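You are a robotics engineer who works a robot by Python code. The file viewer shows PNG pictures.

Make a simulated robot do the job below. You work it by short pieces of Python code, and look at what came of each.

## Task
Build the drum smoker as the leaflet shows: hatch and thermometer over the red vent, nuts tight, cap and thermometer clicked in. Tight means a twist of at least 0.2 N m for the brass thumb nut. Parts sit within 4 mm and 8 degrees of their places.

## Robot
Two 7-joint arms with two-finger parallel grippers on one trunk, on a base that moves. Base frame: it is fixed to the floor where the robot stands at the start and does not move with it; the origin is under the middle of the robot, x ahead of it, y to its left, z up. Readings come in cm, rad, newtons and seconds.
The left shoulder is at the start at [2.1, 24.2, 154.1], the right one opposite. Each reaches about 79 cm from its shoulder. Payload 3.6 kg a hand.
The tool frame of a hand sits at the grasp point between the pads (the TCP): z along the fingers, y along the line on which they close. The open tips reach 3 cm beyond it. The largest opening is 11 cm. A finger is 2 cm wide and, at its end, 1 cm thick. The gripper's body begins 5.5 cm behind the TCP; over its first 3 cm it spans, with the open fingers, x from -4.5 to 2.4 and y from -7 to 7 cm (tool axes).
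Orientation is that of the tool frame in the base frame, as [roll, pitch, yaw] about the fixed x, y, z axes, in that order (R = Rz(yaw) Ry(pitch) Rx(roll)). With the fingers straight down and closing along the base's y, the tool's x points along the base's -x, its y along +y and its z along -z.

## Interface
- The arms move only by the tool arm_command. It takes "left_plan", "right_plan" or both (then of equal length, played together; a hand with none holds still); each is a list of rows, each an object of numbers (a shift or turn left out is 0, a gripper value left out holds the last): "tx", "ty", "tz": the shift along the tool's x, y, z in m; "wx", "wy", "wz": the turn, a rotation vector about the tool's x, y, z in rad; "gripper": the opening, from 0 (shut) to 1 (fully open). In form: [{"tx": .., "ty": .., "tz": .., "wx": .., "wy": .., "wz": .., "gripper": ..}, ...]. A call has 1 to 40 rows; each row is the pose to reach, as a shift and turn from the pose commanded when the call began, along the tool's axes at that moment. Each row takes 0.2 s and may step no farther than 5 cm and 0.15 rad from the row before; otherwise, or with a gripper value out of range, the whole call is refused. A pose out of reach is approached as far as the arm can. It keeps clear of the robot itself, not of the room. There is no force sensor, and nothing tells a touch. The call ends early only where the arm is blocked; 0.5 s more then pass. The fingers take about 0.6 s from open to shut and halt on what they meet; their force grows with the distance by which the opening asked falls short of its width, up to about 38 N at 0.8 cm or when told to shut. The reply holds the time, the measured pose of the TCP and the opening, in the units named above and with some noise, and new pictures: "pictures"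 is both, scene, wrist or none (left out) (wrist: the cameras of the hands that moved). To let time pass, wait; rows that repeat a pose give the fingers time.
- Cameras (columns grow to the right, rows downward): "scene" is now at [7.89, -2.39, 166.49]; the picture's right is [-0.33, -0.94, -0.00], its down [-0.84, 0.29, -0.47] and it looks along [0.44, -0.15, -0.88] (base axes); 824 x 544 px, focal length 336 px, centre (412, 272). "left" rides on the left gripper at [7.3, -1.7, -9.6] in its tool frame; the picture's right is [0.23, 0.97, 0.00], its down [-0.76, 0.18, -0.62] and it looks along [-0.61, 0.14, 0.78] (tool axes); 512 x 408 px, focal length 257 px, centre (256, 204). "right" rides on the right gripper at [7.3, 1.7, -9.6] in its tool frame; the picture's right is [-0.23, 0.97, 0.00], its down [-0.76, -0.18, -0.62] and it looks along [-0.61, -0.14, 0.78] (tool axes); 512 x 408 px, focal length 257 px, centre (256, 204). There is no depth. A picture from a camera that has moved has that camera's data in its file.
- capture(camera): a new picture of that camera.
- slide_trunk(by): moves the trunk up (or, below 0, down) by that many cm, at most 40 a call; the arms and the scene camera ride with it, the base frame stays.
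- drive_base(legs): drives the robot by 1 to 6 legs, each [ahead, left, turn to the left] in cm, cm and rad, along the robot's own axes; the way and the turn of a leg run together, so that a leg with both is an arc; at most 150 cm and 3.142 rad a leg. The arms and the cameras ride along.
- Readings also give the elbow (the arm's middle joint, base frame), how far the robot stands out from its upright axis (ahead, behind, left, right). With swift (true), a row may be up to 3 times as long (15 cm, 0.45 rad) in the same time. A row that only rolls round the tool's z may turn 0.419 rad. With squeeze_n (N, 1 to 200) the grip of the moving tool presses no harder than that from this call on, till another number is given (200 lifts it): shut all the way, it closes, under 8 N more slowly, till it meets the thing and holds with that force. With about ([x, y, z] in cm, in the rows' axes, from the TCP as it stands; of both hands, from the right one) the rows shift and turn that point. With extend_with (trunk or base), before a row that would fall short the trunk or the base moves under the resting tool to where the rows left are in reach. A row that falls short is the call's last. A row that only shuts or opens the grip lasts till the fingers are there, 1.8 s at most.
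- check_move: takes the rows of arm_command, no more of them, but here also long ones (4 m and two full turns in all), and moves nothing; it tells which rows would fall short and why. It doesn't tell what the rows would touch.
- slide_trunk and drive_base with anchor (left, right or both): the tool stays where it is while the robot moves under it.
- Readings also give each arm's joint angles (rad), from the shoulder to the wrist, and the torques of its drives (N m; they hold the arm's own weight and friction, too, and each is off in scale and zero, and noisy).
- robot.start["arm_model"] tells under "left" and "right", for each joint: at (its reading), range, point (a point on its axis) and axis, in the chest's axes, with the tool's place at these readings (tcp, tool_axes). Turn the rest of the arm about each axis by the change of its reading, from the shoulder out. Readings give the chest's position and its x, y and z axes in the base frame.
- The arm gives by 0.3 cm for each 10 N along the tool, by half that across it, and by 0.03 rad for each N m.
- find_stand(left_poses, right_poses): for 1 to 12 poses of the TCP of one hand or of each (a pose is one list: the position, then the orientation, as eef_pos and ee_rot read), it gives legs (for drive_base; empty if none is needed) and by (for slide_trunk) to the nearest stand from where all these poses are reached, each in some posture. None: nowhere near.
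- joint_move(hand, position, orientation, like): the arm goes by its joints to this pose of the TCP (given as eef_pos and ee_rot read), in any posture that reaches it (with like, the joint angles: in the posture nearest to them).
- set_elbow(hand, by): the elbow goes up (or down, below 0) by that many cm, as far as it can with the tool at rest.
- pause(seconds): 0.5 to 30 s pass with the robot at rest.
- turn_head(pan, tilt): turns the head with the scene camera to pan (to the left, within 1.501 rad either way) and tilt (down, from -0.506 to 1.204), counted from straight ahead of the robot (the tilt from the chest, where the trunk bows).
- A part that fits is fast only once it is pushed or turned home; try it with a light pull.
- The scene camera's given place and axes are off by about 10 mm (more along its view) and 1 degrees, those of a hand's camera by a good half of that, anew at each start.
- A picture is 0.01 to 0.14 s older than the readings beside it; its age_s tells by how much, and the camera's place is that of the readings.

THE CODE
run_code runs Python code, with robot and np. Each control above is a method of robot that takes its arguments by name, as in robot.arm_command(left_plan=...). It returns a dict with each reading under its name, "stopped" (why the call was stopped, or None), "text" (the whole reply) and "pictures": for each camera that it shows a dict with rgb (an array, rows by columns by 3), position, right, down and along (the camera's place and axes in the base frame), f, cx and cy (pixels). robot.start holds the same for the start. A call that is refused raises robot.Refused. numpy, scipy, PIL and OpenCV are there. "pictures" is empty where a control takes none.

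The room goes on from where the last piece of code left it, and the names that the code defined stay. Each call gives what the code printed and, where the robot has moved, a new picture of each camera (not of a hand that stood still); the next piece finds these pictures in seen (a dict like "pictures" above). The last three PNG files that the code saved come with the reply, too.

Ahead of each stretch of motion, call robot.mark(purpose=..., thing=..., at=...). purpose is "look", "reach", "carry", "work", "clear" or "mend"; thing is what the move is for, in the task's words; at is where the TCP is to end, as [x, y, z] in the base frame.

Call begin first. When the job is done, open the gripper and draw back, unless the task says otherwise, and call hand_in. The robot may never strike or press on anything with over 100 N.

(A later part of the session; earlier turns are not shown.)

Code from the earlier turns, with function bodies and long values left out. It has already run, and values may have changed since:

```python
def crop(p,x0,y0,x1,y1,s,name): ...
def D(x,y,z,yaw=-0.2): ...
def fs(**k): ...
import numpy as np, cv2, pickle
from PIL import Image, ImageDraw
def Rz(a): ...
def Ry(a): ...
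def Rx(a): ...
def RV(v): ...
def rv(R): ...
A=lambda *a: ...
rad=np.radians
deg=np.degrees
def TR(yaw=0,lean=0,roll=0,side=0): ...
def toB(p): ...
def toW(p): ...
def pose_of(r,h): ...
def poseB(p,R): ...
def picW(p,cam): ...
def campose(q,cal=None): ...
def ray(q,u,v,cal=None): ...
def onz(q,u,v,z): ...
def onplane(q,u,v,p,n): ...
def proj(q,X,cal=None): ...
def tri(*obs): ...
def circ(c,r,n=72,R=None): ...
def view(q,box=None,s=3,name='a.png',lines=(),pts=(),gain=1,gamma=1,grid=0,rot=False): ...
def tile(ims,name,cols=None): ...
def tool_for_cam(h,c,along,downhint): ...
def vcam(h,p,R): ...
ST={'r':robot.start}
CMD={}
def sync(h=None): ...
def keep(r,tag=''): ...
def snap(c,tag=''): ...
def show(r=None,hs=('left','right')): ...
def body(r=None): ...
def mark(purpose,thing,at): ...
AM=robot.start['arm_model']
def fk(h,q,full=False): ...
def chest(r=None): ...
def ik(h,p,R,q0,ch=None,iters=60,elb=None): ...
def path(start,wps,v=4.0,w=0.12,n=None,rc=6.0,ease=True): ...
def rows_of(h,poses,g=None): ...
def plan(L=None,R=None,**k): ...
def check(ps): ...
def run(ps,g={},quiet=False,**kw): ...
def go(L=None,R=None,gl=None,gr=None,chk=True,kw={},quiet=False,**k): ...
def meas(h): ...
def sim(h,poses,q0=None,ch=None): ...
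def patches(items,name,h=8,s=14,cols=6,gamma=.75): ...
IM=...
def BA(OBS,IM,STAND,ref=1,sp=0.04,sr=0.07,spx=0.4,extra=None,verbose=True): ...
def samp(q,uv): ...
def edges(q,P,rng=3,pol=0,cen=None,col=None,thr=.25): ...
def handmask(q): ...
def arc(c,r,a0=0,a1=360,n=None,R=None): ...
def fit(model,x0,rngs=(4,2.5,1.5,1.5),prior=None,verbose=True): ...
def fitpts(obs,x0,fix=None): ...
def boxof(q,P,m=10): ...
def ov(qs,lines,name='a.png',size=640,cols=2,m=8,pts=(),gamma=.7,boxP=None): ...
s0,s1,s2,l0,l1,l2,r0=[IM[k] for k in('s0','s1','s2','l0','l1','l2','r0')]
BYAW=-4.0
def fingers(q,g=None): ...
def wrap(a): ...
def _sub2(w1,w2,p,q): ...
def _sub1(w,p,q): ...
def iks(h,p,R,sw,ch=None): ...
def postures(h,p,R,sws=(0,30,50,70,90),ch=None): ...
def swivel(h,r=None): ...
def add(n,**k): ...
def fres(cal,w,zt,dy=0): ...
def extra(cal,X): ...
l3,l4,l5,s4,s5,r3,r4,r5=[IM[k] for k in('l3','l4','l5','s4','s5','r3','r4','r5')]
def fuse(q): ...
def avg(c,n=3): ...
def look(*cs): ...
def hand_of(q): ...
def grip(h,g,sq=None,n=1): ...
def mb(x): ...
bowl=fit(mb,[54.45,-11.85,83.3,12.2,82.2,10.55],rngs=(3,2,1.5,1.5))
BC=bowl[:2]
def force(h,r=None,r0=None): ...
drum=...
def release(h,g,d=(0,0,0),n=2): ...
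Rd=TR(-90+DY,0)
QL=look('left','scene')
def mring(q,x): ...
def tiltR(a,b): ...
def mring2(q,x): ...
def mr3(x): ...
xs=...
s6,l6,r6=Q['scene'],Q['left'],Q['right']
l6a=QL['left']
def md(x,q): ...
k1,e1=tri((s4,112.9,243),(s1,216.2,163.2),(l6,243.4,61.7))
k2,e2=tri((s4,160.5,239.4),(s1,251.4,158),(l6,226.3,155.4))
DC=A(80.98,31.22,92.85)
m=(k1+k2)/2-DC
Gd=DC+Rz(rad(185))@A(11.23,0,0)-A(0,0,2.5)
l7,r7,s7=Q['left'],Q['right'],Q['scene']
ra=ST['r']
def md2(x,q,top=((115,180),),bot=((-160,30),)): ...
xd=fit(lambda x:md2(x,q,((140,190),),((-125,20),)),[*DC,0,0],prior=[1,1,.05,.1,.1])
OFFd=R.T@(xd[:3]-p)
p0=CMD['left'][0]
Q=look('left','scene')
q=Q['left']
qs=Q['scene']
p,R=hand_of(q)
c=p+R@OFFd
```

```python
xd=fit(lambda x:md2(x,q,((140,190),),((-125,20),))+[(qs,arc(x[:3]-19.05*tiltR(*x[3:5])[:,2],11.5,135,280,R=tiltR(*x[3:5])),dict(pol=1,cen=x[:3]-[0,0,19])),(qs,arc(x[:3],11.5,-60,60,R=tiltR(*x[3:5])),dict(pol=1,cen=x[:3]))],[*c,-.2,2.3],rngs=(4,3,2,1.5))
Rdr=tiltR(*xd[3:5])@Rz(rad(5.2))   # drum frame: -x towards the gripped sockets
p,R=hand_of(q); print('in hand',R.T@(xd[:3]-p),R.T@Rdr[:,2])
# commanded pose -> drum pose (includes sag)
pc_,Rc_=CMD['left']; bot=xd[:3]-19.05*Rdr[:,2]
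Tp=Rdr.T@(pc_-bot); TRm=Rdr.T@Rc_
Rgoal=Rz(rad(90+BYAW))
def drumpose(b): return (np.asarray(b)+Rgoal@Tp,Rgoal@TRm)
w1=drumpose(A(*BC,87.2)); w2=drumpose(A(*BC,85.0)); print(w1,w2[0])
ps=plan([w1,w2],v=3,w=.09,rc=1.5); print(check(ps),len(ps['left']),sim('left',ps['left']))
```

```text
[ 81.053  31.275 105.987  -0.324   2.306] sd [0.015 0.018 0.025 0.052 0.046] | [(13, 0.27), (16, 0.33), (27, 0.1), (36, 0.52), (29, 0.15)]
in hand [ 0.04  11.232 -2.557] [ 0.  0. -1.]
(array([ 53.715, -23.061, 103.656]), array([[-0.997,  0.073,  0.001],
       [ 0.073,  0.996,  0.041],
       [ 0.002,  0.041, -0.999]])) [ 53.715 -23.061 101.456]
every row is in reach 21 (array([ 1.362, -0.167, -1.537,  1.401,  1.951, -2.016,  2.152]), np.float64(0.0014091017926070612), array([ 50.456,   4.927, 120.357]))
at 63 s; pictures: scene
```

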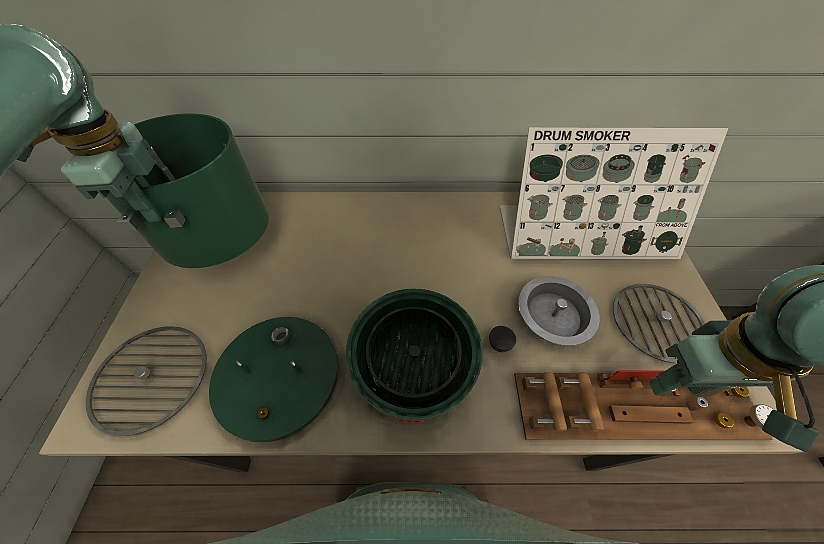

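```python
OFFd=R.T@(xd[:3]-p); RELd=R.T@Rdr
run(ps)
Q=look(); q=Q['left']; qs=Q['scene']; qr=Q['right']; p,R=hand_of(q); c=p+R@OFFd; Rn=R@RELd; bot=c-19.05*Rn[:,2]; print(c,bot,Rn[:,2],deg(np.arctan2(Rn[1,0],Rn[0,0]))-90)
L=[circ(c,11.5,R=Rn),circ(bot,11.5,R=Rn),circ(bot,11.,R=Rn),circ(bowl[:3],bowl[3]),circ([*BC,bowl[4]],bowl[5]),circ(xs[:3],8.79)]
view(q,(150,0,512,240),4,'a.png',lines=L,gamma=.55)
view(qs,(320,300,510,450),7,'b.png',lines=L,gamma=.6,grid=10);
```

```text
t 67.4 stopped None
left [ 54.01 -23.23 101.58] z [-0.     0.026 -1.   ] y [0.064 0.998 0.026] gap 0.55 err [ 0.29 -0.17  0.12] [-0.86  0.05  0.55]
   q [1.351, -0.161, -1.515, 1.4, 1.943, -2.021, 2.152] tau [16.32, -2.47, 9.04, 3.29, -0.16, -1.02, -0.05] elbow [ 50.   5. 120.]
[ 54.708 -12.143 104.401] [ 54.695 -11.665  85.357] [ 0.001 -0.025  1.   ] -3.5852933857897256
at 67 s; pictures: scene, left, a.png, b.png
```

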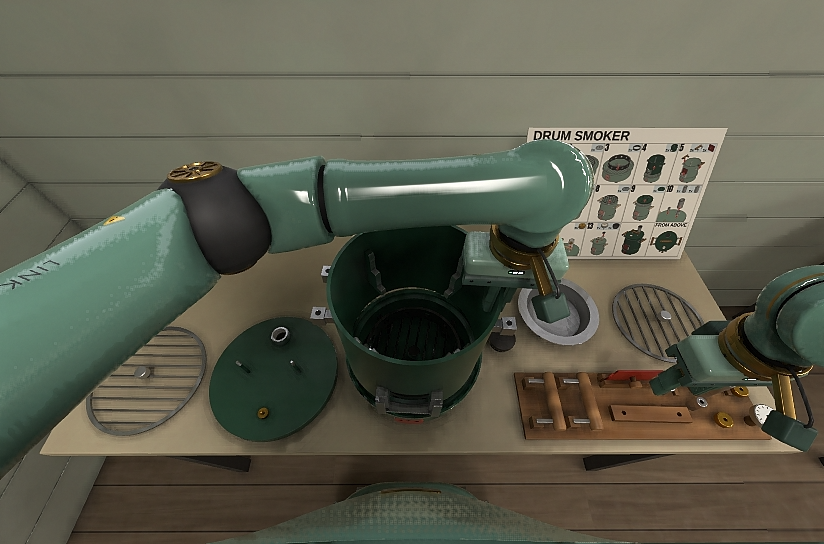

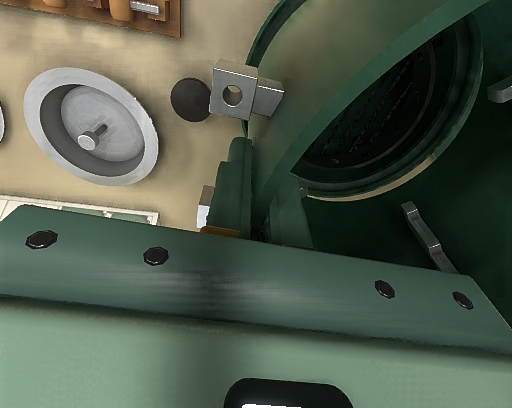

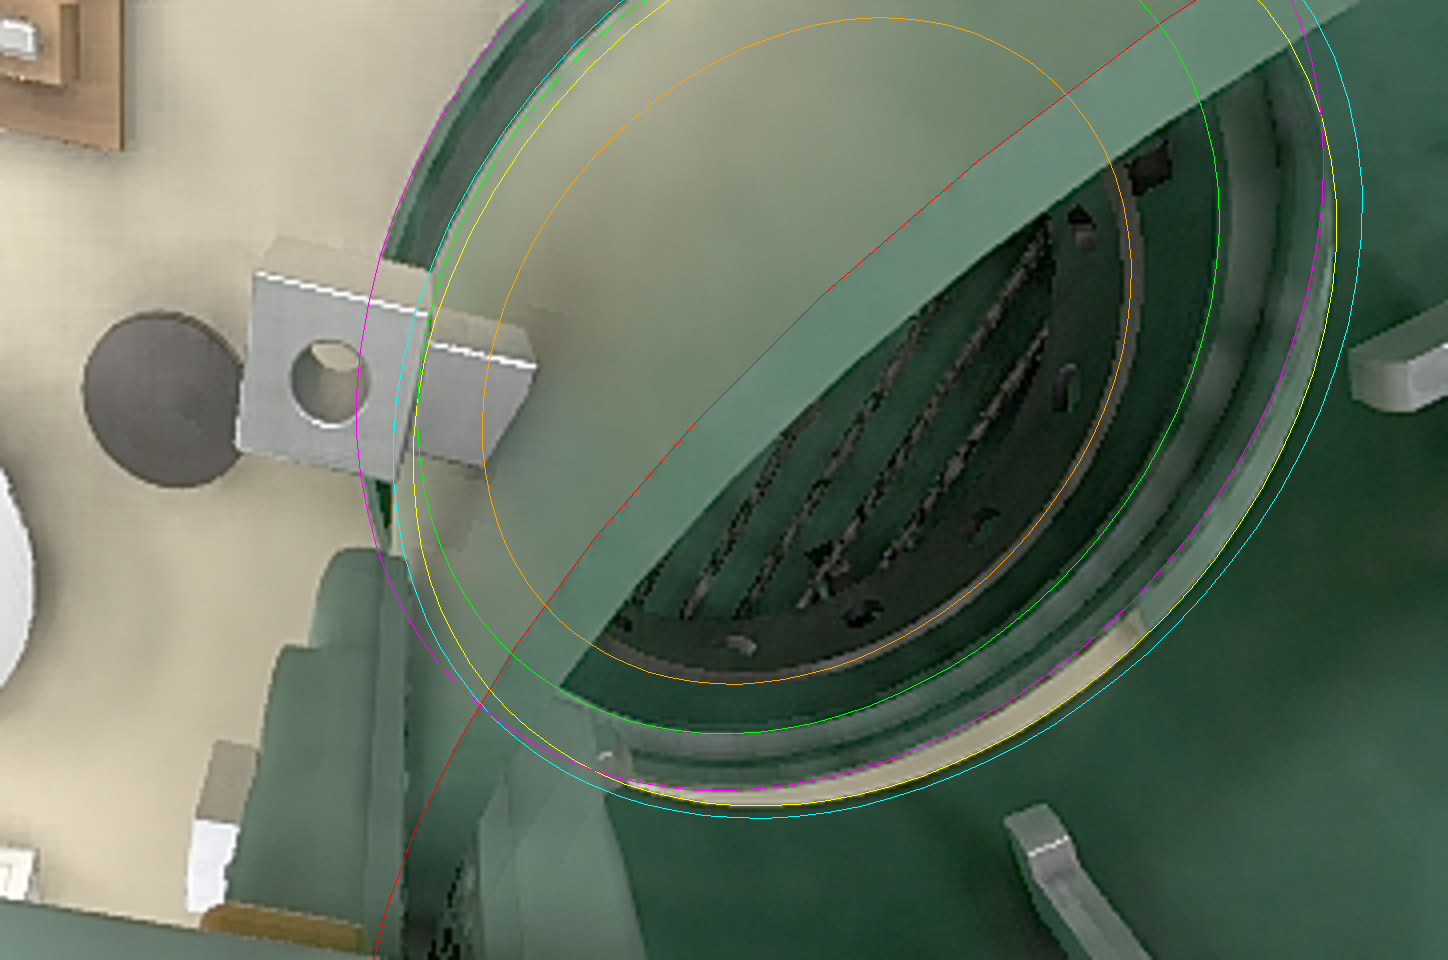

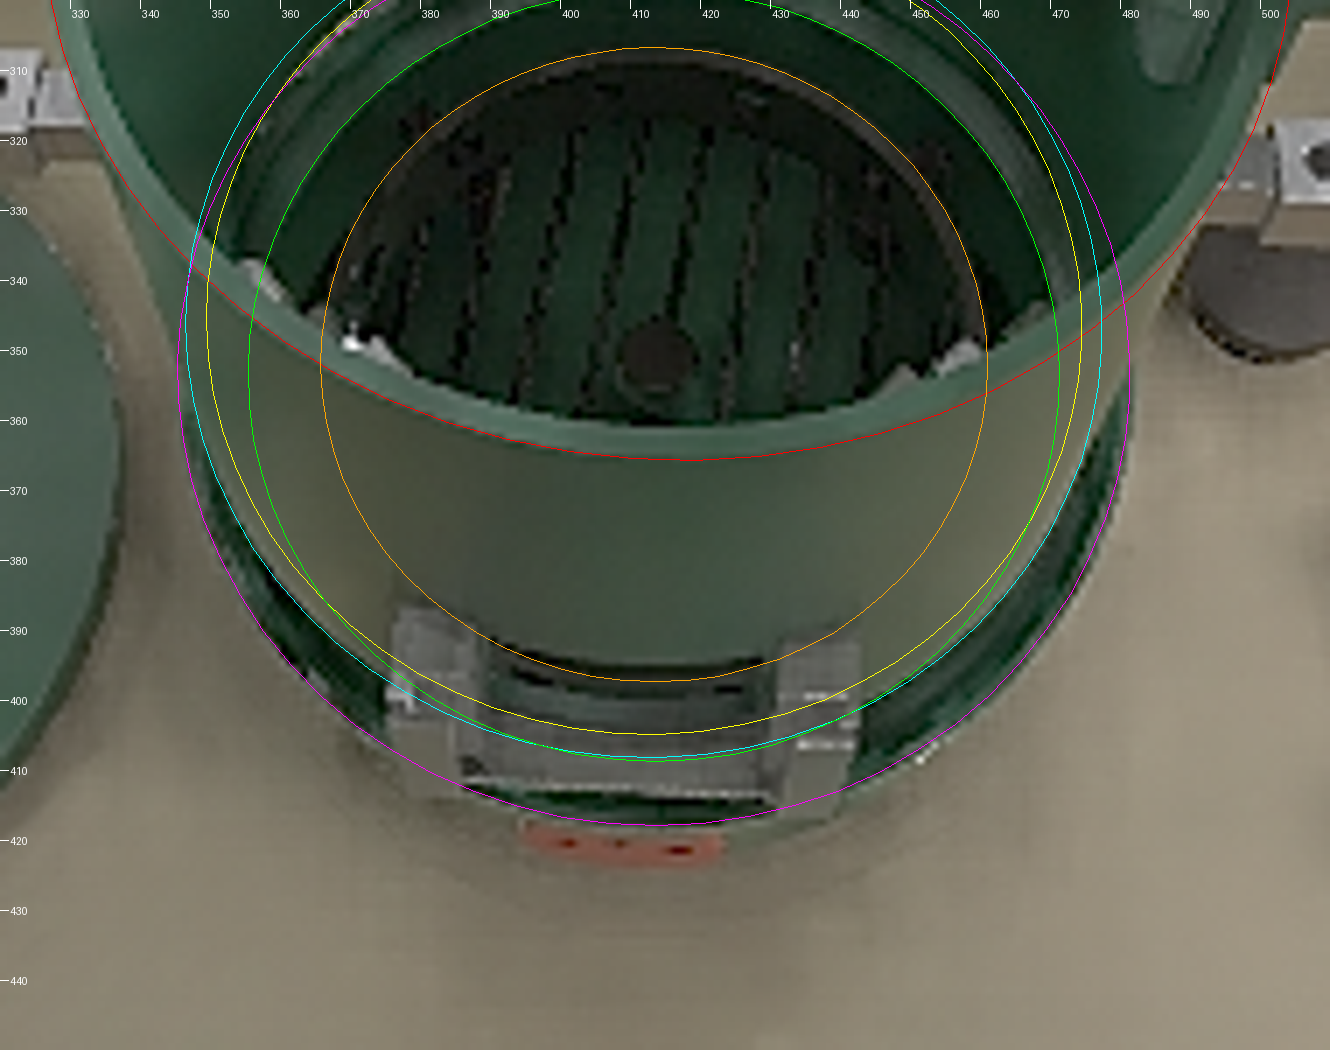

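```python
def mbl(x):
    c=A(x[0],x[1],0)
    return [(q,arc(c+[0,0,bowl[2]],bowl[3],215,252),dict(pol=1,cen=c+[0,0,83])),(q,arc(c+[0,0,bowl[2]],bowl[3],-15,35),dict(pol=1,cen=c+[0,0,83])),(q,arc(c+[0,0,bowl[4]],bowl[5],-25,85),dict(pol=1,cen=c+[0,0,82],thr=.1))]
xb=fit(mbl,BC,rngs=(3,2,1.5))
def mds(x):
    c=x[:3]; R=tiltR(*x[3:5]); b=c-19.05*R[:,2]
    return [(qs,arc(c,11.5,25,100,R=R),dict(pol=1,cen=c)),(qs,arc(c,11.0,100,250,R=R),dict(pol=1,cen=c)),(qs,arc(c,11.5,110,250,R=R),dict(cen=c,thr=.1)),(qs,arc(b,11.5,115,150,R=R),dict(pol=-1,cen=b)),(qs,arc(b,11.5,205,245,R=R),dict(pol=-1,cen=b))]
xd2=fit(mds,[*c,1.43,0],prior=[1,1,.1,.2,.2],rngs=(2,1.5,1.5)); print(xd2[:3]-19.05*tiltR(*xd2[3:5])[:,2])
xd3=fit(lambda x:md2(x,q,((221,271),),((-44,101),)),[*c,1.43,0],prior=[1,1,.1,.2,.2],rngs=(2,1.5,1.5)); print(xd3[:3]-19.05*tiltR(*xd3[3:5])[:,2])
vent=tri((s1,447,271.8),(s2,409.2,420.2),(l0,141.5,62.6),(s0,433.7,304.5),(s5,407.6,437.6));print('vent',vent,deg(np.arctan2(*(vent[0]-bowl[:3])[1::-1])))
```

```text
[ 54.46 -11.58] sd [0.019 0.025] | [(4, 0.53), (9, 0.22), (24, 0.15)]
[ 54.824 -12.063 104.21    1.133   0.12 ] sd [0.014 0.009 0.04  0.072 0.065] | [(13, 0.06), (33, 0.08), (34, 0.06), (7, 0.06), (10, 0.09)]
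[ 54.784 -11.687  85.164]
[ 54.747 -12.112 104.312   1.49   -0.023] sd [0.016 0.025 0.046 0.046 0.055] | [(13, 0.07), (16, 0.08), (27, 0.05)]
[ 54.755 -11.617  85.269]
vent (array([ 42.715, -10.984,  78.586]), [array([-0. ,  0.3]), array([-0.7,  0.3]), array([-0.6,  0.9]), array([0.3, 0.2]), array([ 0.1, -0.3])]) 175.66610566270768
at 67 s; pictures: none, as the robot has not moved
```

```python
def corrected(h,pivot,dR,dp):
    p0,R_=CMD[h]; pivot=np.asarray(pivot,float); return (pivot+dR@(p0-pivot)+np.asarray(dp,float),dR@R_)
ra=ST['r']; dR=Rz(rad(-.6))@Rx(rad(-1.3))
w1=corrected('left',[54.77,-11.65,85.2],dR,[-.29,-.1,-1.0]); w2=(w1[0]-A(0,0,1.75),w1[1])
go([w1,w2],v=.8,rc=0); print(force('left',r0=ra))
Q=look('left','scene'); q=Q['left']; qs=Q['scene']; p,R=hand_of(q); c=p+R@OFFd; Rn=R@RELd; bot=c-19.05*Rn[:,2]; print(c,bot,Rn[:,2])
xd2=fit(mds,[*c,0,0],prior=[1,1,.2,.3,.3],rngs=(2,1.5,1.5)); print(xd2[:3]-19.05*tiltR(*xd2[3:5])[:,2])
L=[circ(c,11.5,R=Rn),circ(bowl[:3],bowl[3])]
view(qs,(310,230,530,440),5.5,'b.png',lines=L,gamma=.6,grid=10);
```

```text
t 68.9 stopped None
left [ 53.48 -23.21  99.15] z [ 0.005  0.023 -1.   ] y [0.079 0.997 0.024] gap 0.55 err [ 0.17 -0.44  0.19] [ 0.31 -0.22  0.23]
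   q [1.3, -0.154, -1.539, 1.405, 1.868, -1.979, 2.117] tau [15.9, -1.93, 8.22, 2.26, -0.39, -1.49, -0.02] elbow [ 50.   5. 119.]
(array([-1.7,  0.3,  2. ]), array([-0.56, -0.1 , -0.03]))
[ 54.358 -12.083 101.96 ] [ 54.46  -11.653  82.915] [-0.005 -0.023  1.   ]
[ 54.491 -12.054 101.928   1.136  -0.302] sd [0.016 0.01  0.052 0.075 0.071] | [(8, 0.09), (31, 0.08), (35, 0.08), (8, 0.08), (10, 0.05)]
[ 54.591 -11.676  82.882]
at 69 s; pictures: scene, left, b.png
```

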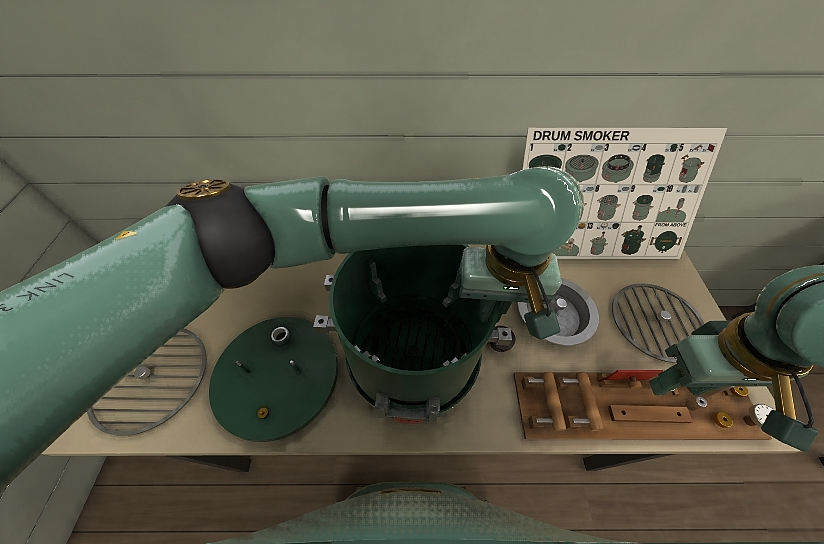

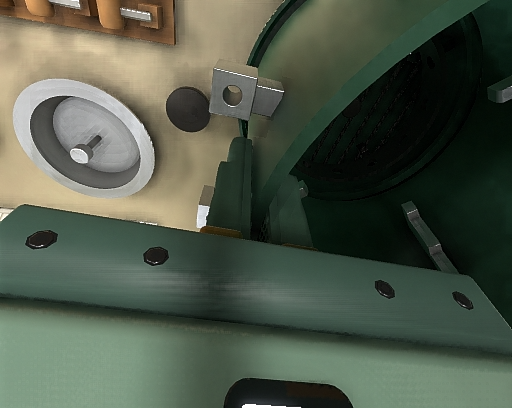

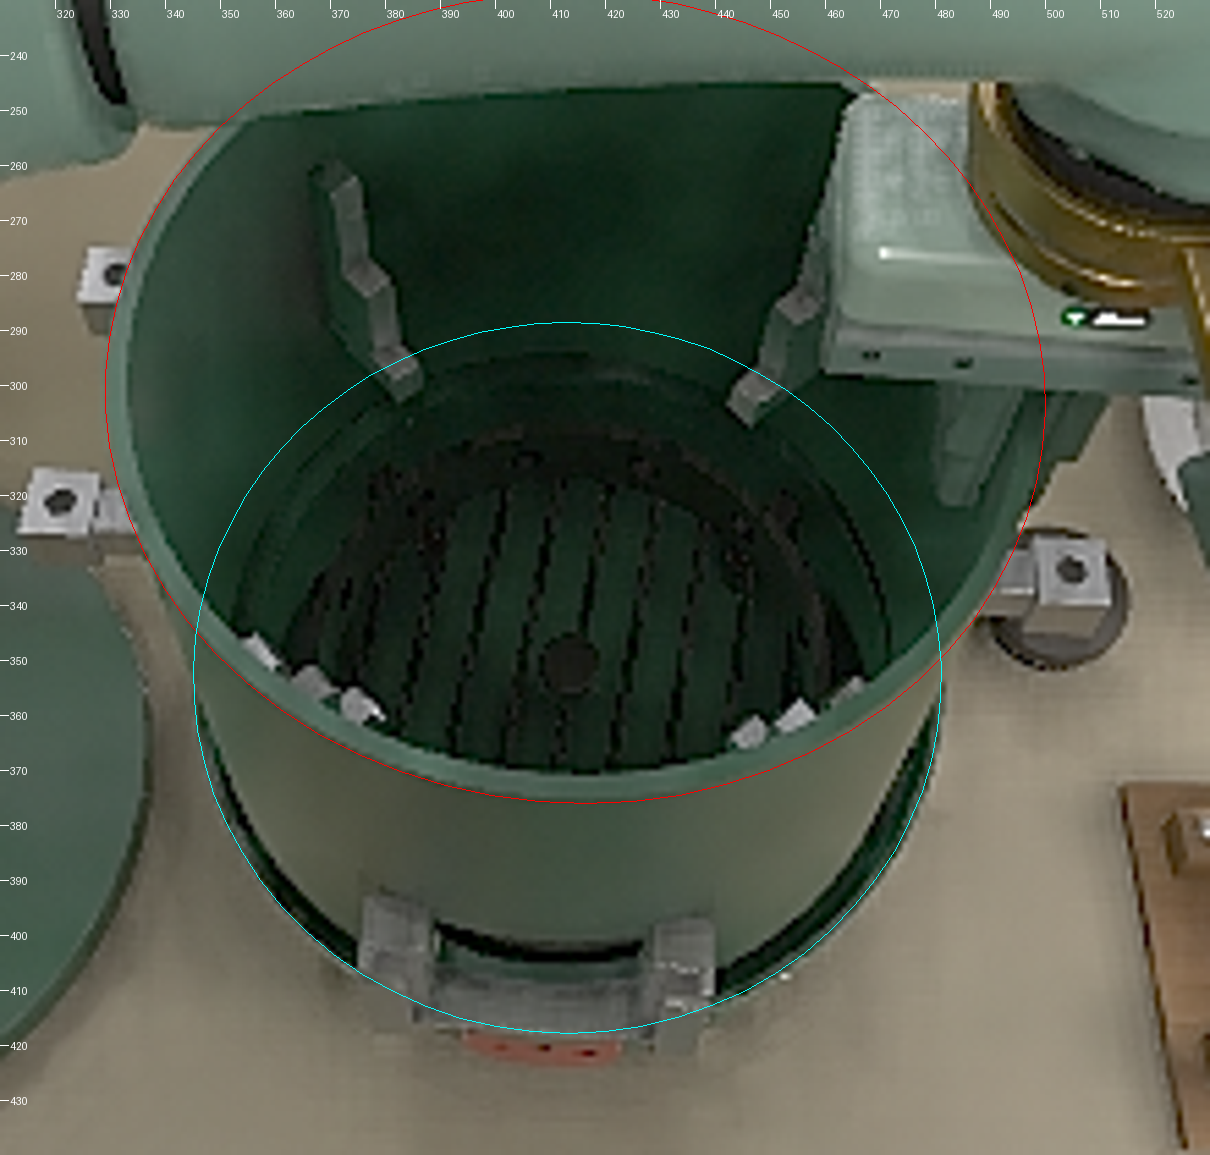

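```python
w1=corrected('left',[54.55,-11.67,82.9],Rx(rad(-.5)),[-.05,-.1,-1.05])
go([w1],v=.5,rc=0); print(force('left',r0=ra))
Q=look('left','scene'); q=Q['left']; qs=Q['scene']; p,R=hand_of(q); c=p+R@OFFd; Rn=R@RELd; bot=c-19.05*Rn[:,2]; print(c,bot,Rn[:,2])
xd2=fit(mds,[*c,0,0],prior=[1,1,.2,.3,.3],rngs=(2,1.5,1.5)); print(xd2[:3]-19.05*tiltR(*xd2[3:5])[:,2])
L=[circ(c,11.5,R=Rn),circ(bowl[:3],bowl[3])]
view(qs,(310,230,530,440),5.5,'b.png',lines=L,gamma=.6,grid=10);
```

```text
t 69.7 stopped None
left [ 53.41 -23.37  98.94] z [ 0.004  0.03  -1.   ] y [0.078 0.996 0.031] gap 0.54 err [ 0.15 -0.64  0.93] [ 1.21 -0.2   0.29]
   q [1.295, -0.161, -1.546, 1.395, 1.861, -1.976, 2.115] tau [10.91, 0.78, 4.04, 0.67, -0.07, -1.44, -0.08] elbow [ 50.   5. 119.]
(array([-1.9, -1.9, 16.5]), array([-0.35, -0.43,  0.02]))
[ 54.249 -12.24  101.847] [ 54.364 -11.681  82.806] [-0.006 -0.029  1.   ]
[ 54.286 -12.242 101.672   1.616  -0.455] sd [0.016 0.01  0.054 0.076 0.073] | [(5, 0.03), (31, 0.08), (33, 0.08), (8, 0.06), (10, 0.1)]
[ 54.438 -11.705  82.631]
at 70 s; pictures: scene, left, b.png
```

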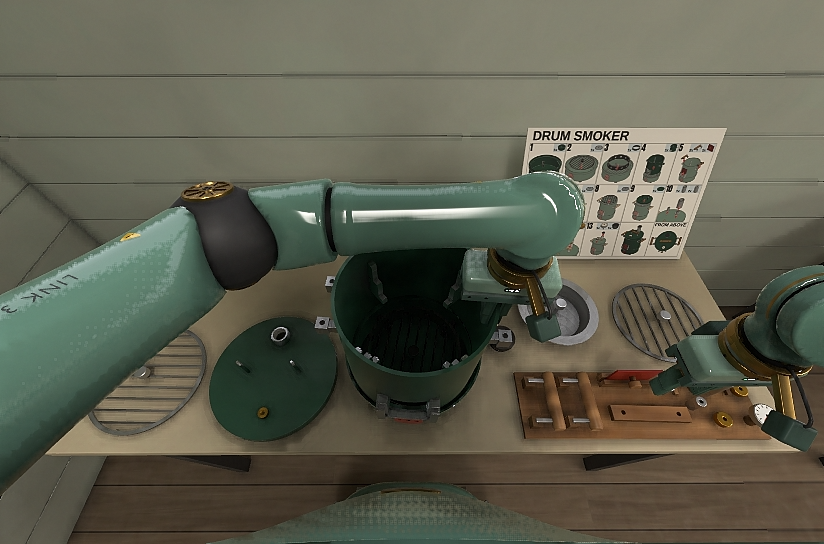

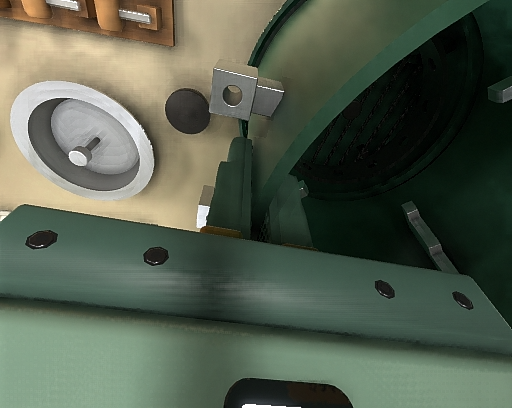

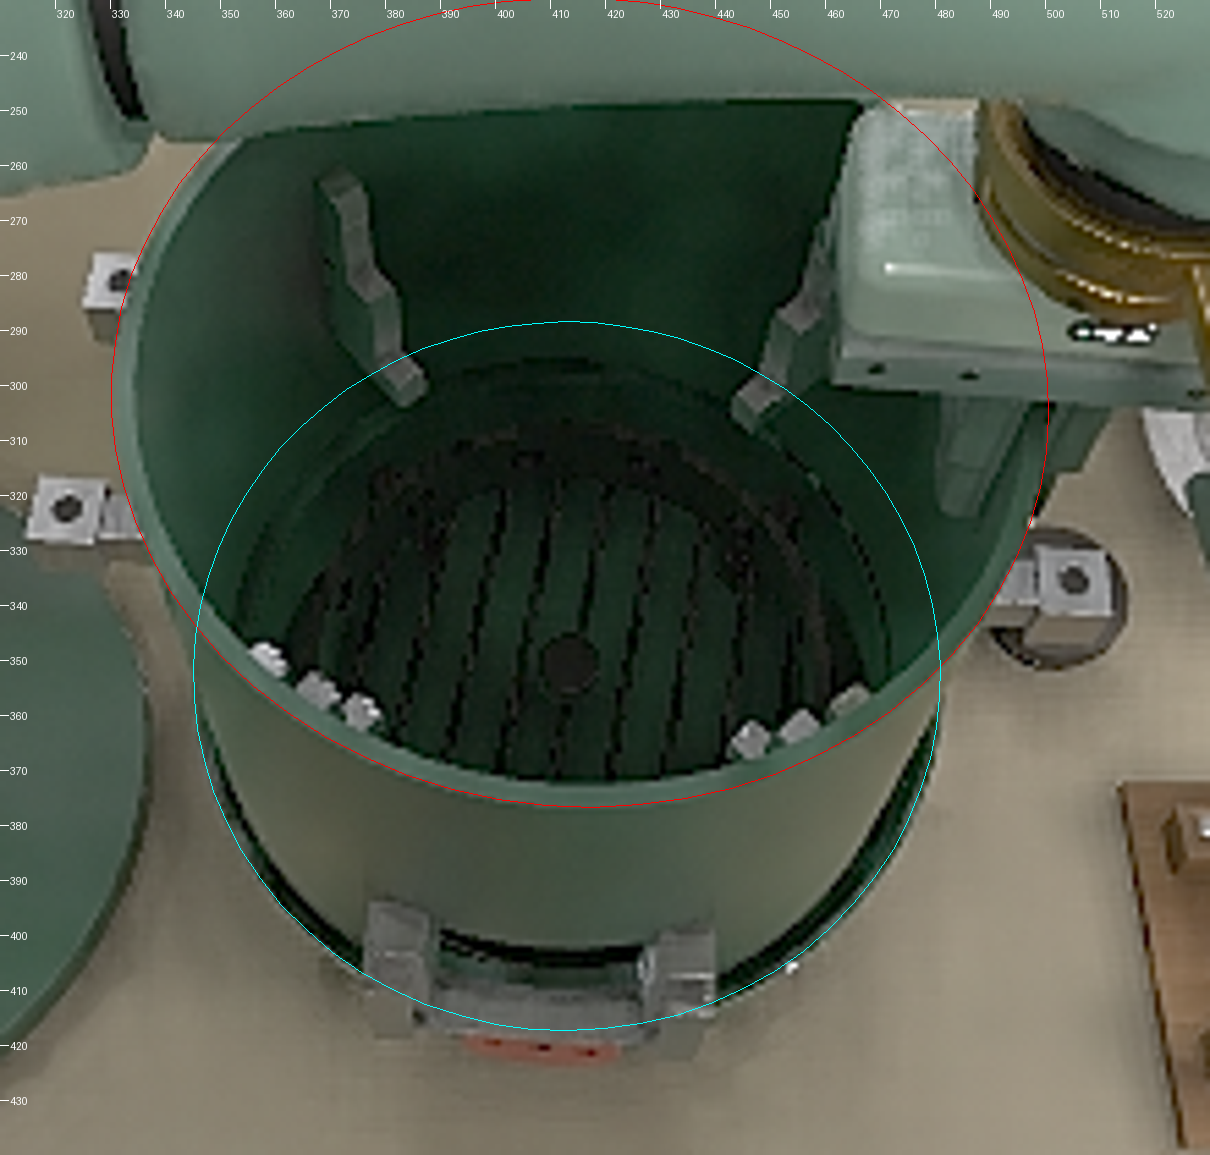

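```python
def drumstate():
    global q,qs,xd2
    Q=look('left','scene'); q=Q['left']; qs=Q['scene']; p,R=hand_of(q); c=p+R@OFFd; Rn=R@RELd; bot=c-19.05*Rn[:,2]; print(c,bot,Rn[:,2])
    xd2=fit(mds,[*c,deg(-Rn[1,2]),deg(Rn[0,2])],prior=[1,1,.2,.3,.3],rngs=(2,1.5,1.5)); print('foot',xd2[:3]-19.05*tiltR(*xd2[3:5])[:,2])
w1=corrected('left',CMD['left'][0],Rx(rad(-.7)),[.08,-.15,.72])
go([w1],v=.4,rc=0); print(force('left',r0=ra)); drumstate()
```

```text
t 71.6 stopped None
left [ 53.44 -22.97  98.7 ] z [-0.003  0.003 -1.   ] y [0.08  0.997 0.003] gap 0.55 err [ 0.1  -0.08 -0.03] [0.33 0.22 0.23]
   q [1.286, -0.136, -1.532, 1.419, 1.847, -1.955, 2.098] tau [15.1, -2.75, 8.13, 3.05, -0.03, -1.01, -0.02] elbow [ 50.   6. 118.]
(array([0.6, 0.9, 2.9]), array([-0.26, -0.02, -0.03]))
[ 54.343 -11.845 101.322] [ 54.323 -11.809  82.272] [ 0.001 -0.002  1.   ]
[ 54.52  -11.89  101.323   0.016   0.062] sd [0.015 0.01  0.051 0.075 0.072] | [(10, 0.12), (33, 0.06), (34, 0.08), (7, 0.11), (10, 0.05)]
foot [ 54.499 -11.885  82.273]
at 72 s; pictures: scene
```

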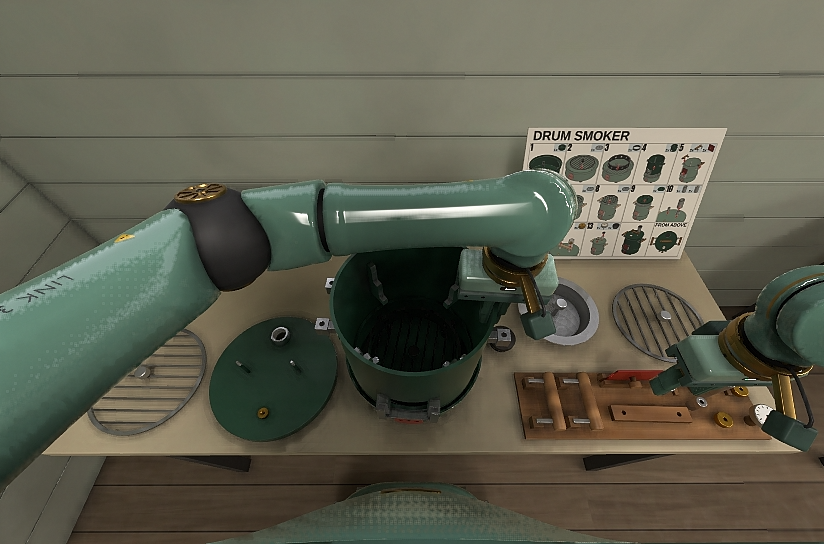

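```python
lib5=r'''
def sil(q,P0,P1,r,n=14):
    o,_=campose(q); P0=np.asarray(P0,float); P1=np.asarray(P1,float); a=(P1-P0)/np.linalg.norm(P1-P0)
    d=o-P0; d=d-a*(a@d); D=np.linalg.norm(d); d/=D; s=np.cross(a,d); k=r/D
    t=np.linspace(0,1,n)[:,None]
    return [P0+(P1-P0)*t+r*(k*d+sg*np.sqrt(1-k*k)*s) for sg in(1,-1)]
def silm(q,P0,P1,r,n=14,**o): return [(q,L,dict(cen=(np.asarray(P0)+np.asarray(P1))/2,**o)) for L in sil(q,P0,P1,r,n)]
def cylw(q,P0,P1,r):
    a=np.asarray(P1,float)-P0; a/=np.linalg.norm(a); u=np.cross(a,[.3,.5,.8]); u/=np.linalg.norm(u); R=np.array([u,np.cross(a,u),a]).T
    s=sil(q,P0,P1,r,2); return [circ(P0,r,24,R),circ(P1,r,24,R)]+s
def ovf(qs,fn,name='a.png',size=640,cols=2,m=8,gamma=.7,col=None):
    ims=[]
    for q in qs:
        lines=fn(q); b=boxof(q,lines,m); Hh,Ww=q['rgb'].shape[:2]
        b=(max(b[0],0),max(b[1],0),min(b[2],Ww),min(b[3],Hh))
        s=size/max(b[2]-b[0],b[3]-b[1]); im=view(q,b,s,None,gamma=gamma,grid=20 if s<7 else 10 if s<14 else 5)
        d=ImageDraw.Draw(im); x0,y0=int(round(b[0])),int(round(b[1]))
        for L in lines: d.line([((u-x0)*s,(v-y0)*s) for u,v in proj(q,L)],fill=col or 'cyan')
        ims.append(im)
    tile(ims,name,min(cols,len(ims)))
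'''
open('lib5.py','w').write(lib5); exec(lib5)
l8=q
print(tri((r7,428,42),(s6,531.5,423.3),(s5,572.5,437.5),(s1,551,262.3)),tri((r7,416,118),(s6,526,381),(s5,557,385.5),(s1,540.5,234.7)))
print(tri((r7,352,61),(s6,570.5,422),(s5,615,436.5),(s1,580.5,259.5)),tri((r7,352.5,130.5),(s6,561,380.5),(s5,602,385),(s1,570,232.3)))
tile([view(s6,(510,360,620,445),7,None,grid=10),view(s5,(540,365,680,465),5.5,None,grid=10),view(s1,(525,215,615,285),8.5,None,grid=10),view(l8,(30,0,190,60),4.8,None,grid=10)],'a.png',2)
```

```text
(array([ 42.852, -33.225,  77.255]), [array([ 2.3, -2.3]), array([ 3.4, -2.1]), array([-1.6,  0. ]), array([-1.3,  1.2])]) (array([ 50.036, -33.25 ,  77.167]), [array([ 1. , -0.8]), array([ 0.8, -0.5]), array([ 0.6, -1. ]), array([-0.7,  0.9])])
(array([ 43.014, -39.822,  76.883]), [array([ 1. , -1.3]), array([ 0.8, -1.4]), array([2.4, 0.1]), array([-1.9,  1. ])]) (array([ 49.987, -39.893,  77.237]), [array([ 0.5, -0.2]), array([1.2, 0.1]), array([ 0.4, -0.4]), array([-1.1,  0.4])])
at 72 s; pictures: a.png
```

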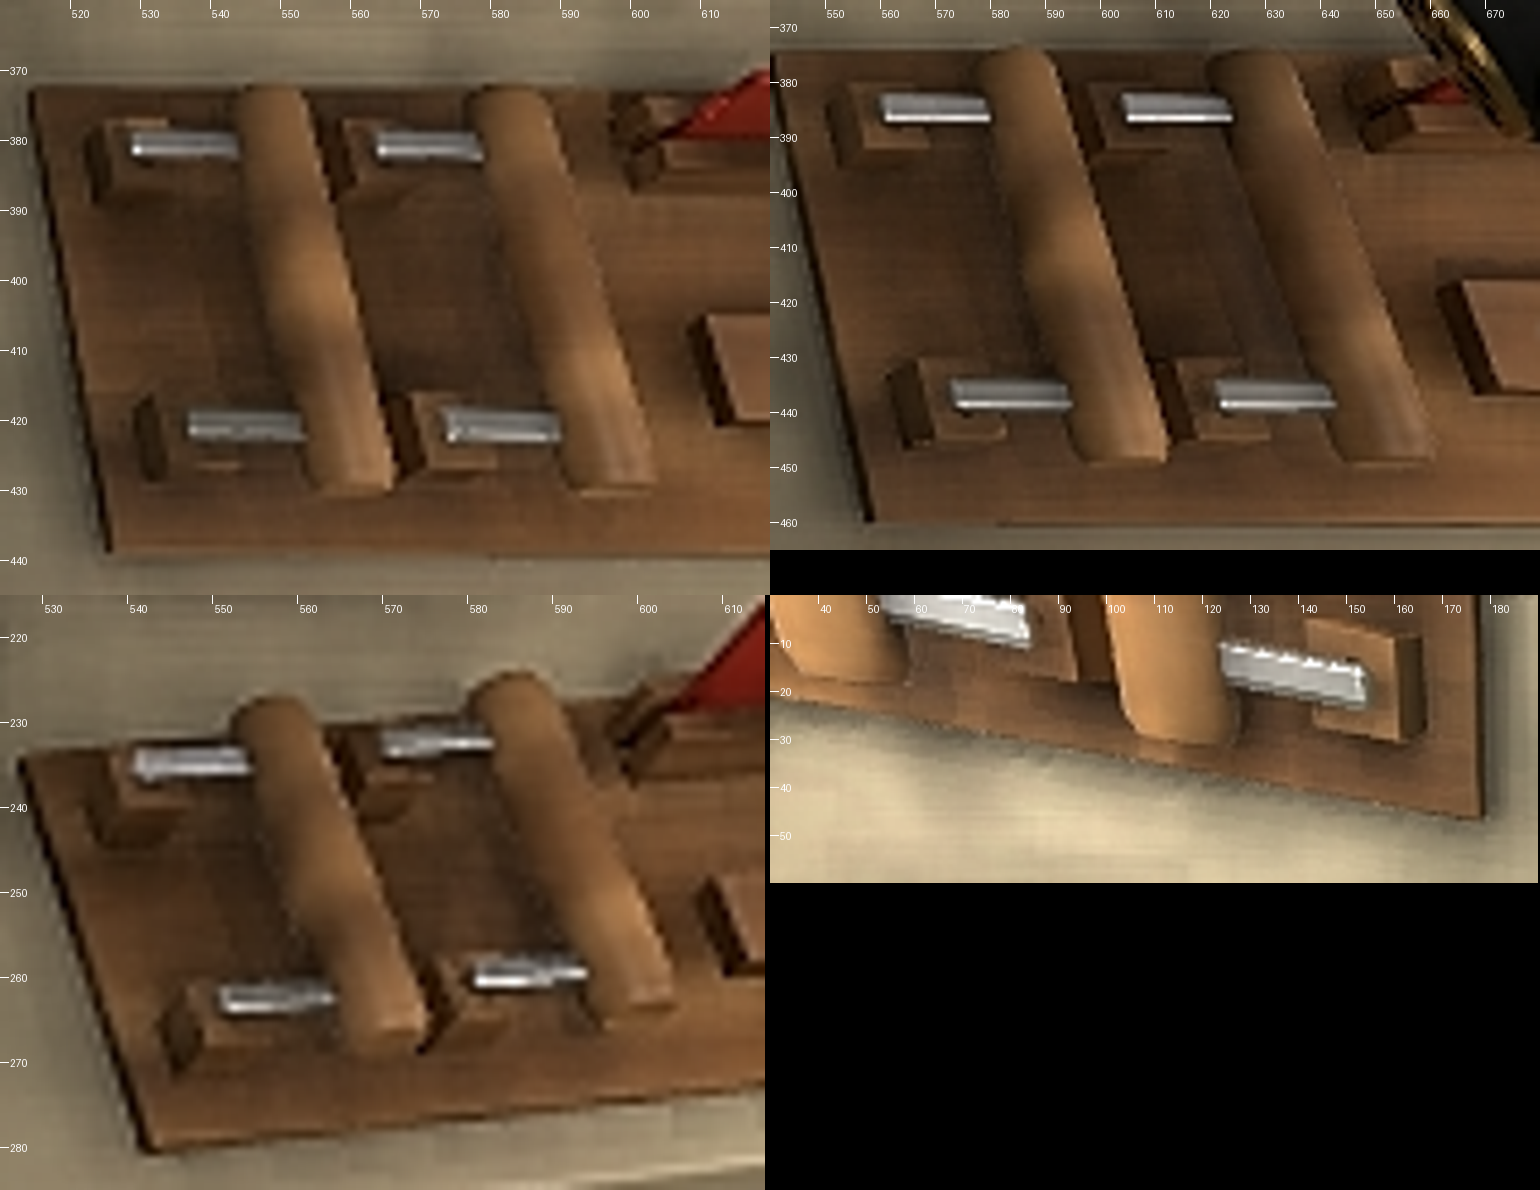

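```python
eA1=tri((r7,428.6,42),(s6,537,420.8),(s5,573,436.8),(s1,551,262.3));eA2=tri((r7,416,118),(s6,528.8,380.3),(s5,560.3,384.7),(s1,540.8,234.7),(l8,153.8,19))
eB1=tri((r7,352.6,60.8),(s6,573.6,420.8),(s5,621.3,437),(s1,580.8,259.7));eB2=tri((r7,352.8,130.3),(s6,563.8,380.6),(s5,604.5,384.7),(s1,570,232.5))
for e in(eA1,eA2,eB1,eB2): print(e)
def mbar(x,qs_): 
    return sum([silm(q_,[43.8,x[0],x[1]],[49.3,x[0]+x[3],x[1]],x[2]) for q_ in qs_],[])
bA=fit(lambda x:mbar(x,(r7,s6,s5,s1)),[-37,77.2,.9,0],rngs=(4,2,1.5,1.5)); bB=fit(lambda x:mbar(x,(r7,s6,s5,s1)),[-43.6,77.2,.9,0],rngs=(4,2,1.5,1.5))
ovf([r7,s6,s5,s1],lambda q_:cylw(q_,A(41.7,bA[0],bA[1]),A(51.3,bA[0]+bA[3],bA[1]),bA[2])+cylw(q_,A(41.7,bB[0],bB[1]),A(51.3,bB[0]+bB[3],bB[1]),bB[2]),m=20)
```

```text
(array([ 42.92 , -33.466,  77.519]), [array([ 0.2, -0.3]), array([-0.3, -0.3]), array([ 0.3, -0.2]), array([0.1, 0.2])])
(array([ 49.907, -33.441,  77.528]), [array([ 0.9, -0.4]), array([-0.3,  0.3]), array([-0.4, -0. ]), array([0.5, 0.4]), array([-0.8,  1.9])])
(array([ 42.903, -40.006,  77.427]), [array([-0. , -0.8]), array([ 0.1, -0.2]), array([-0.2, -0.2]), array([-0. , -0.1])])
(array([ 49.86 , -40.011,  77.535]), [array([-0.2,  0.2]), array([-0.2,  0.1]), array([-0. ,  0.2]), array([ 0.1, -0.2])])
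[-37.416  77.169   1.095  -0.019] sd [0.014 0.016 0.007 0.025] | [(14, 0.22), (14, 0.27), (14, 0.14), (14, 0.49), (14, 0.03), (13, 0.39), (14, 0.09), (14, 0.64)]
[-43.792  77.619   0.932  -0.04 ] sd [0.014 0.021 0.008 0.025] | [(8, 0.29), (14, 0.1), (13, 0.18), (14, 0.35), (13, 0.13), (13, 0.34), (12, 0.36), (14, 0.32)]
at 72 s; pictures: a.png
```

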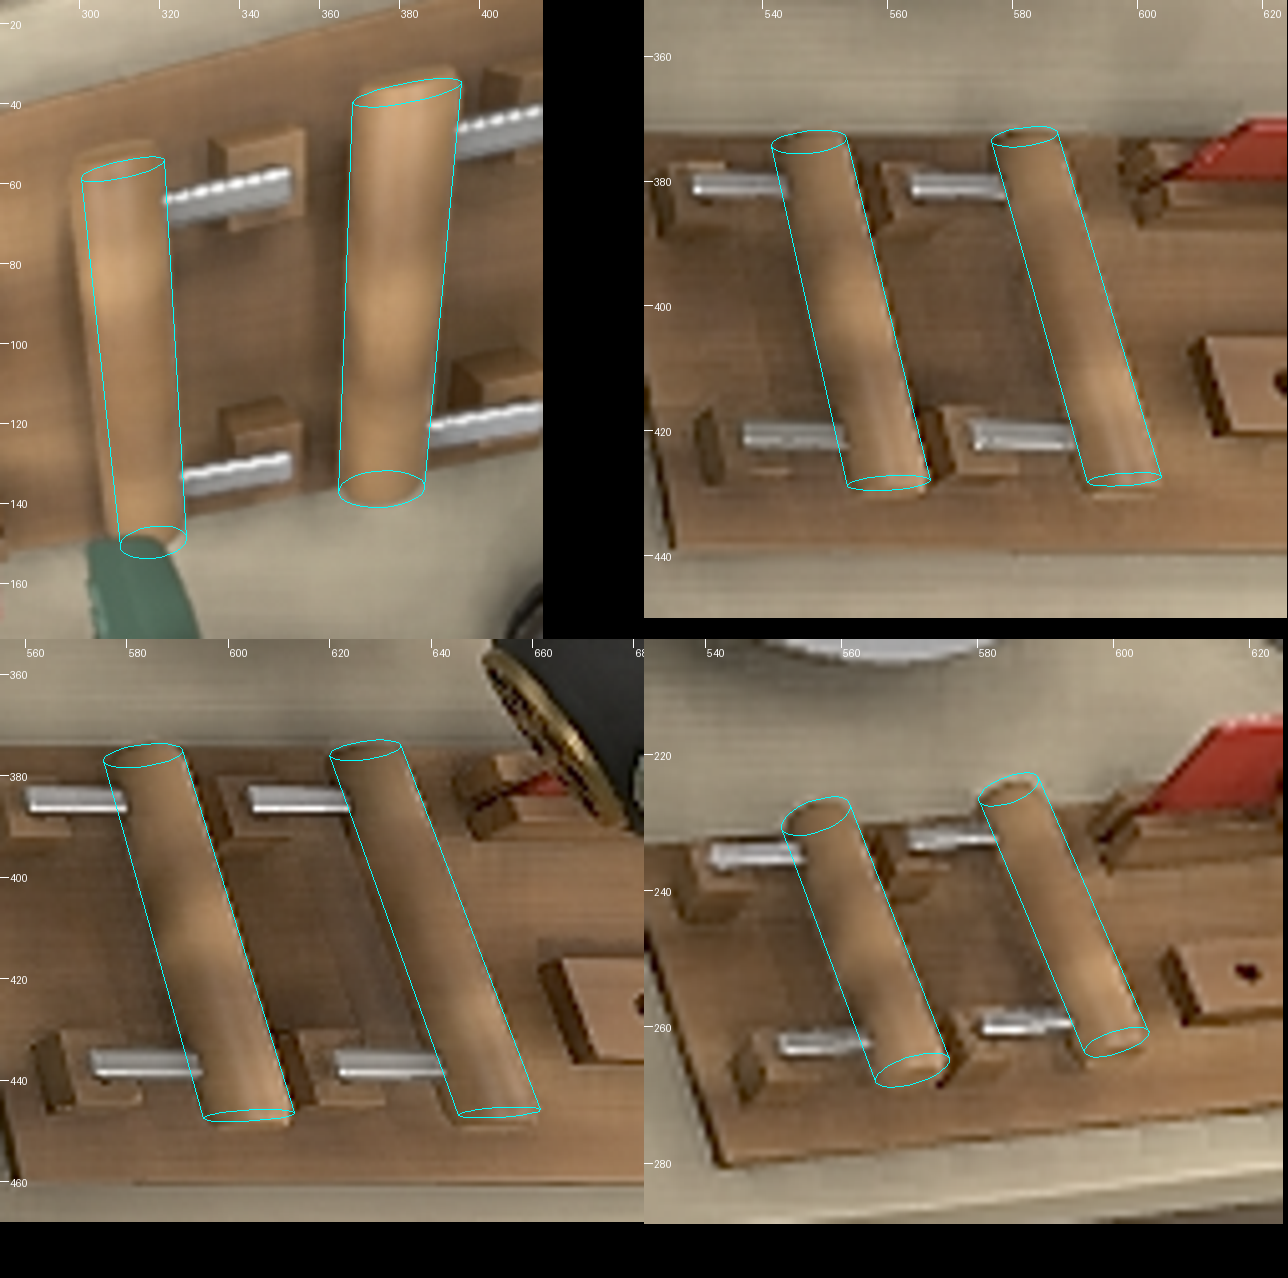

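```python
def postures(h,p,R,sws=(30,50,70,90,110),ch=None):
    for sw in sws:
        for q_,mg,E in iks(h,p,R,sw,ch):
            if abs(q_[1])<1.9 and q_[5]<0:
                m=dict(AM[h]); rg=m['range']; AM[h]['range']=[[-9,9]]*7
                q2,ep,er,el=ik(h,p,R,q_,ch); AM[h]['range']=rg; lo,hi=np.array(rg).T
                print('  sw',sw,q2.round(2),'margin %.2f'%min((q2-lo).min(),(hi-q2).min()),'elbow',el.round(0),'' if ep<.1 else 'FAIL')
print('pick');postures('right',A(46.4,-37.4,78.2),TR(0,0))
print('right side');postures('right',A(53.2,-28.3,102),TR(-4,0))
print('left side');postures('right',A(55.8,4.6,102),TR(-184,0))
```

```text
pick
  sw 30 [-0.11  0.35 -0.24  1.87  0.93 -1.95  0.96] margin 0.64 elbow [ 19. -46.  99.] 
  sw 50 [ 0.01  0.62 -0.54  1.87  1.05 -1.78  1.17] margin 0.64 elbow [ 22. -53. 102.] 
  sw 70 [ 0.27  0.84 -0.95  1.87  1.11 -1.56  1.34] margin 0.64 elbow [ 28. -57. 107.] 
  sw 90 [ 0.66  0.93 -1.46  1.87  1.14 -1.33  1.48] margin 0.64 elbow [ 33. -59. 111.] 
  sw 110 [ 1.08  0.89 -2.    1.87  1.12 -1.09  1.62] margin 0.56 elbow [ 39. -58. 116.] 
right side
  sw 50 [ 0.75  0.58 -0.79  2.16  2.32 -2.88  2.52] margin -0.02 elbow [ 40. -51. 109.] 
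  sw 70 [ 1.06  0.75 -1.17  2.16  2.   -2.22  2.15] margin 0.36 elbow [ 43. -55. 116.] 
  sw 90 [ 1.46  0.8  -1.63  2.16  1.91 -1.79  2.  ] margin 0.36 elbow [ 45. -56. 124.] 
  sw 110 [ 1.85  0.71 -2.08  2.16  1.88 -1.39  1.89] margin 0.36 elbow [ 46. -54. 132.] 
left side
  sw 30 [ 0.92 -0.46 -0.91  1.15  1.52 -2.6  -0.89] margin -0.06 elbow [ 43. -20. 112.] 
  sw 50 [ 1.1  -0.36 -1.16  1.15  1.7  -2.33 -0.91] margin 0.04 elbow [ 46. -22. 115.] 
  sw 70 [ 1.31 -0.3  -1.42  1.15  1.86 -2.04 -0.97] margin 0.10 elbow [ 49. -23. 120.] 
  sw 90 [ 1.52 -0.3  -1.69  1.15  2.03 -1.75 -1.07] margin 0.10 elbow [ 50. -24. 125.] 
  sw 110 [ 1.72 -0.35 -1.95  1.15  2.23 -1.47 -1.2 ] margin 0.05 elbow [ 50. -22. 130.]
at 72 s; pictures: none, as the robot has not moved
```

```python
mark('clear','drum',A(50,40,93))
release('left',0.26,(0,0,-.15))
p0,R_=CMD['left']
go([(p0+A(0,0,9.5),TR(-4,0)),(A(53,8,109),TR(-2,0)),(A(50,40,94),TR(0,0))],rc=4,gl=[None]*5+[.45])
Q=look('scene','left'); s9,l9=Q['scene'],Q['left']
def mdt(x,qs):
    c=x[:3]; R=tiltR(*x[3:5])
    return [(qs,arc(c,11.5,-100,100,R=R),dict(pol=1,cen=c)),(qs,arc(c,11.0,R=R),dict(pol=1,cen=c)),(qs,arc(c,11.5,110,250,R=R),dict(cen=c,thr=.1))]
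xd2=fit(lambda x:mdt(x,s9),[*BC,101.25,0,0],prior=[1,1,.5,.3,.3],rngs=(2,1.5,1.5))
GA=A(46.4,-37.42,78.2); Rh=TR(0,0)
mark('reach','side handle',GA)
go(R=[(GA+A(0,0,8),Rh),(GA,Rh)],gr=.4)
q=look('right')['right']; r9=q
view(s9,(300,210,530,440),5.5,'a.png',lines=[circ(xd2[:3],11.5),circ(bowl[:3],bowl[3])],gamma=.6,grid=10)
ovf([q],lambda q_:cylw(q_,A(41.5,bA[0],bA[1]),A(51.3,bA[0],bA[1]),bA[2])+fingers(q_)+[np.array([eA1[0],eA2[0]])],'b.png',size=1100,m=30)
```

```text
t 77.8 stopped None
left [49.93 39.98 94.01] z [-0.001  0.001 -1.   ] y [0.001 1.    0.001] gap 4.94 err [-0.07 -0.02  0.01] [ 0.03  0.06 -0.03]
   q [0.887, 1.532, -1.304, 1.77, 1.799, -1.297, 0.625] tau [6.18, 9.41, 6.96, 1.07, -0.07, -0.05, 0.03] elbow [ 24.  44. 126.]
[ 54.53  -11.828 101.32    0.017  -0.021] sd [0.014 0.008 0.028 0.107 0.107] | [(48, 0.06), (83, 0.07), (35, 0.09)]
t 79.7 stopped None
right [ 46.34 -37.35  78.22] z [-0.001 -0.005 -1.   ] y [ 0.001  1.    -0.005] gap 4.4 err [-0.06  0.07  0.02] [-0.26  0.06 -0.03]
   q [0.635, 0.93, -1.428, 1.88, 1.138, -1.358, 1.477] tau [7.24, 5.37, 4.73, 4.25, -0.01, -0.04, 0.03] elbow [ 33. -59. 111.]
at 80 s; pictures: scene, right, left, a.png, b.png
```

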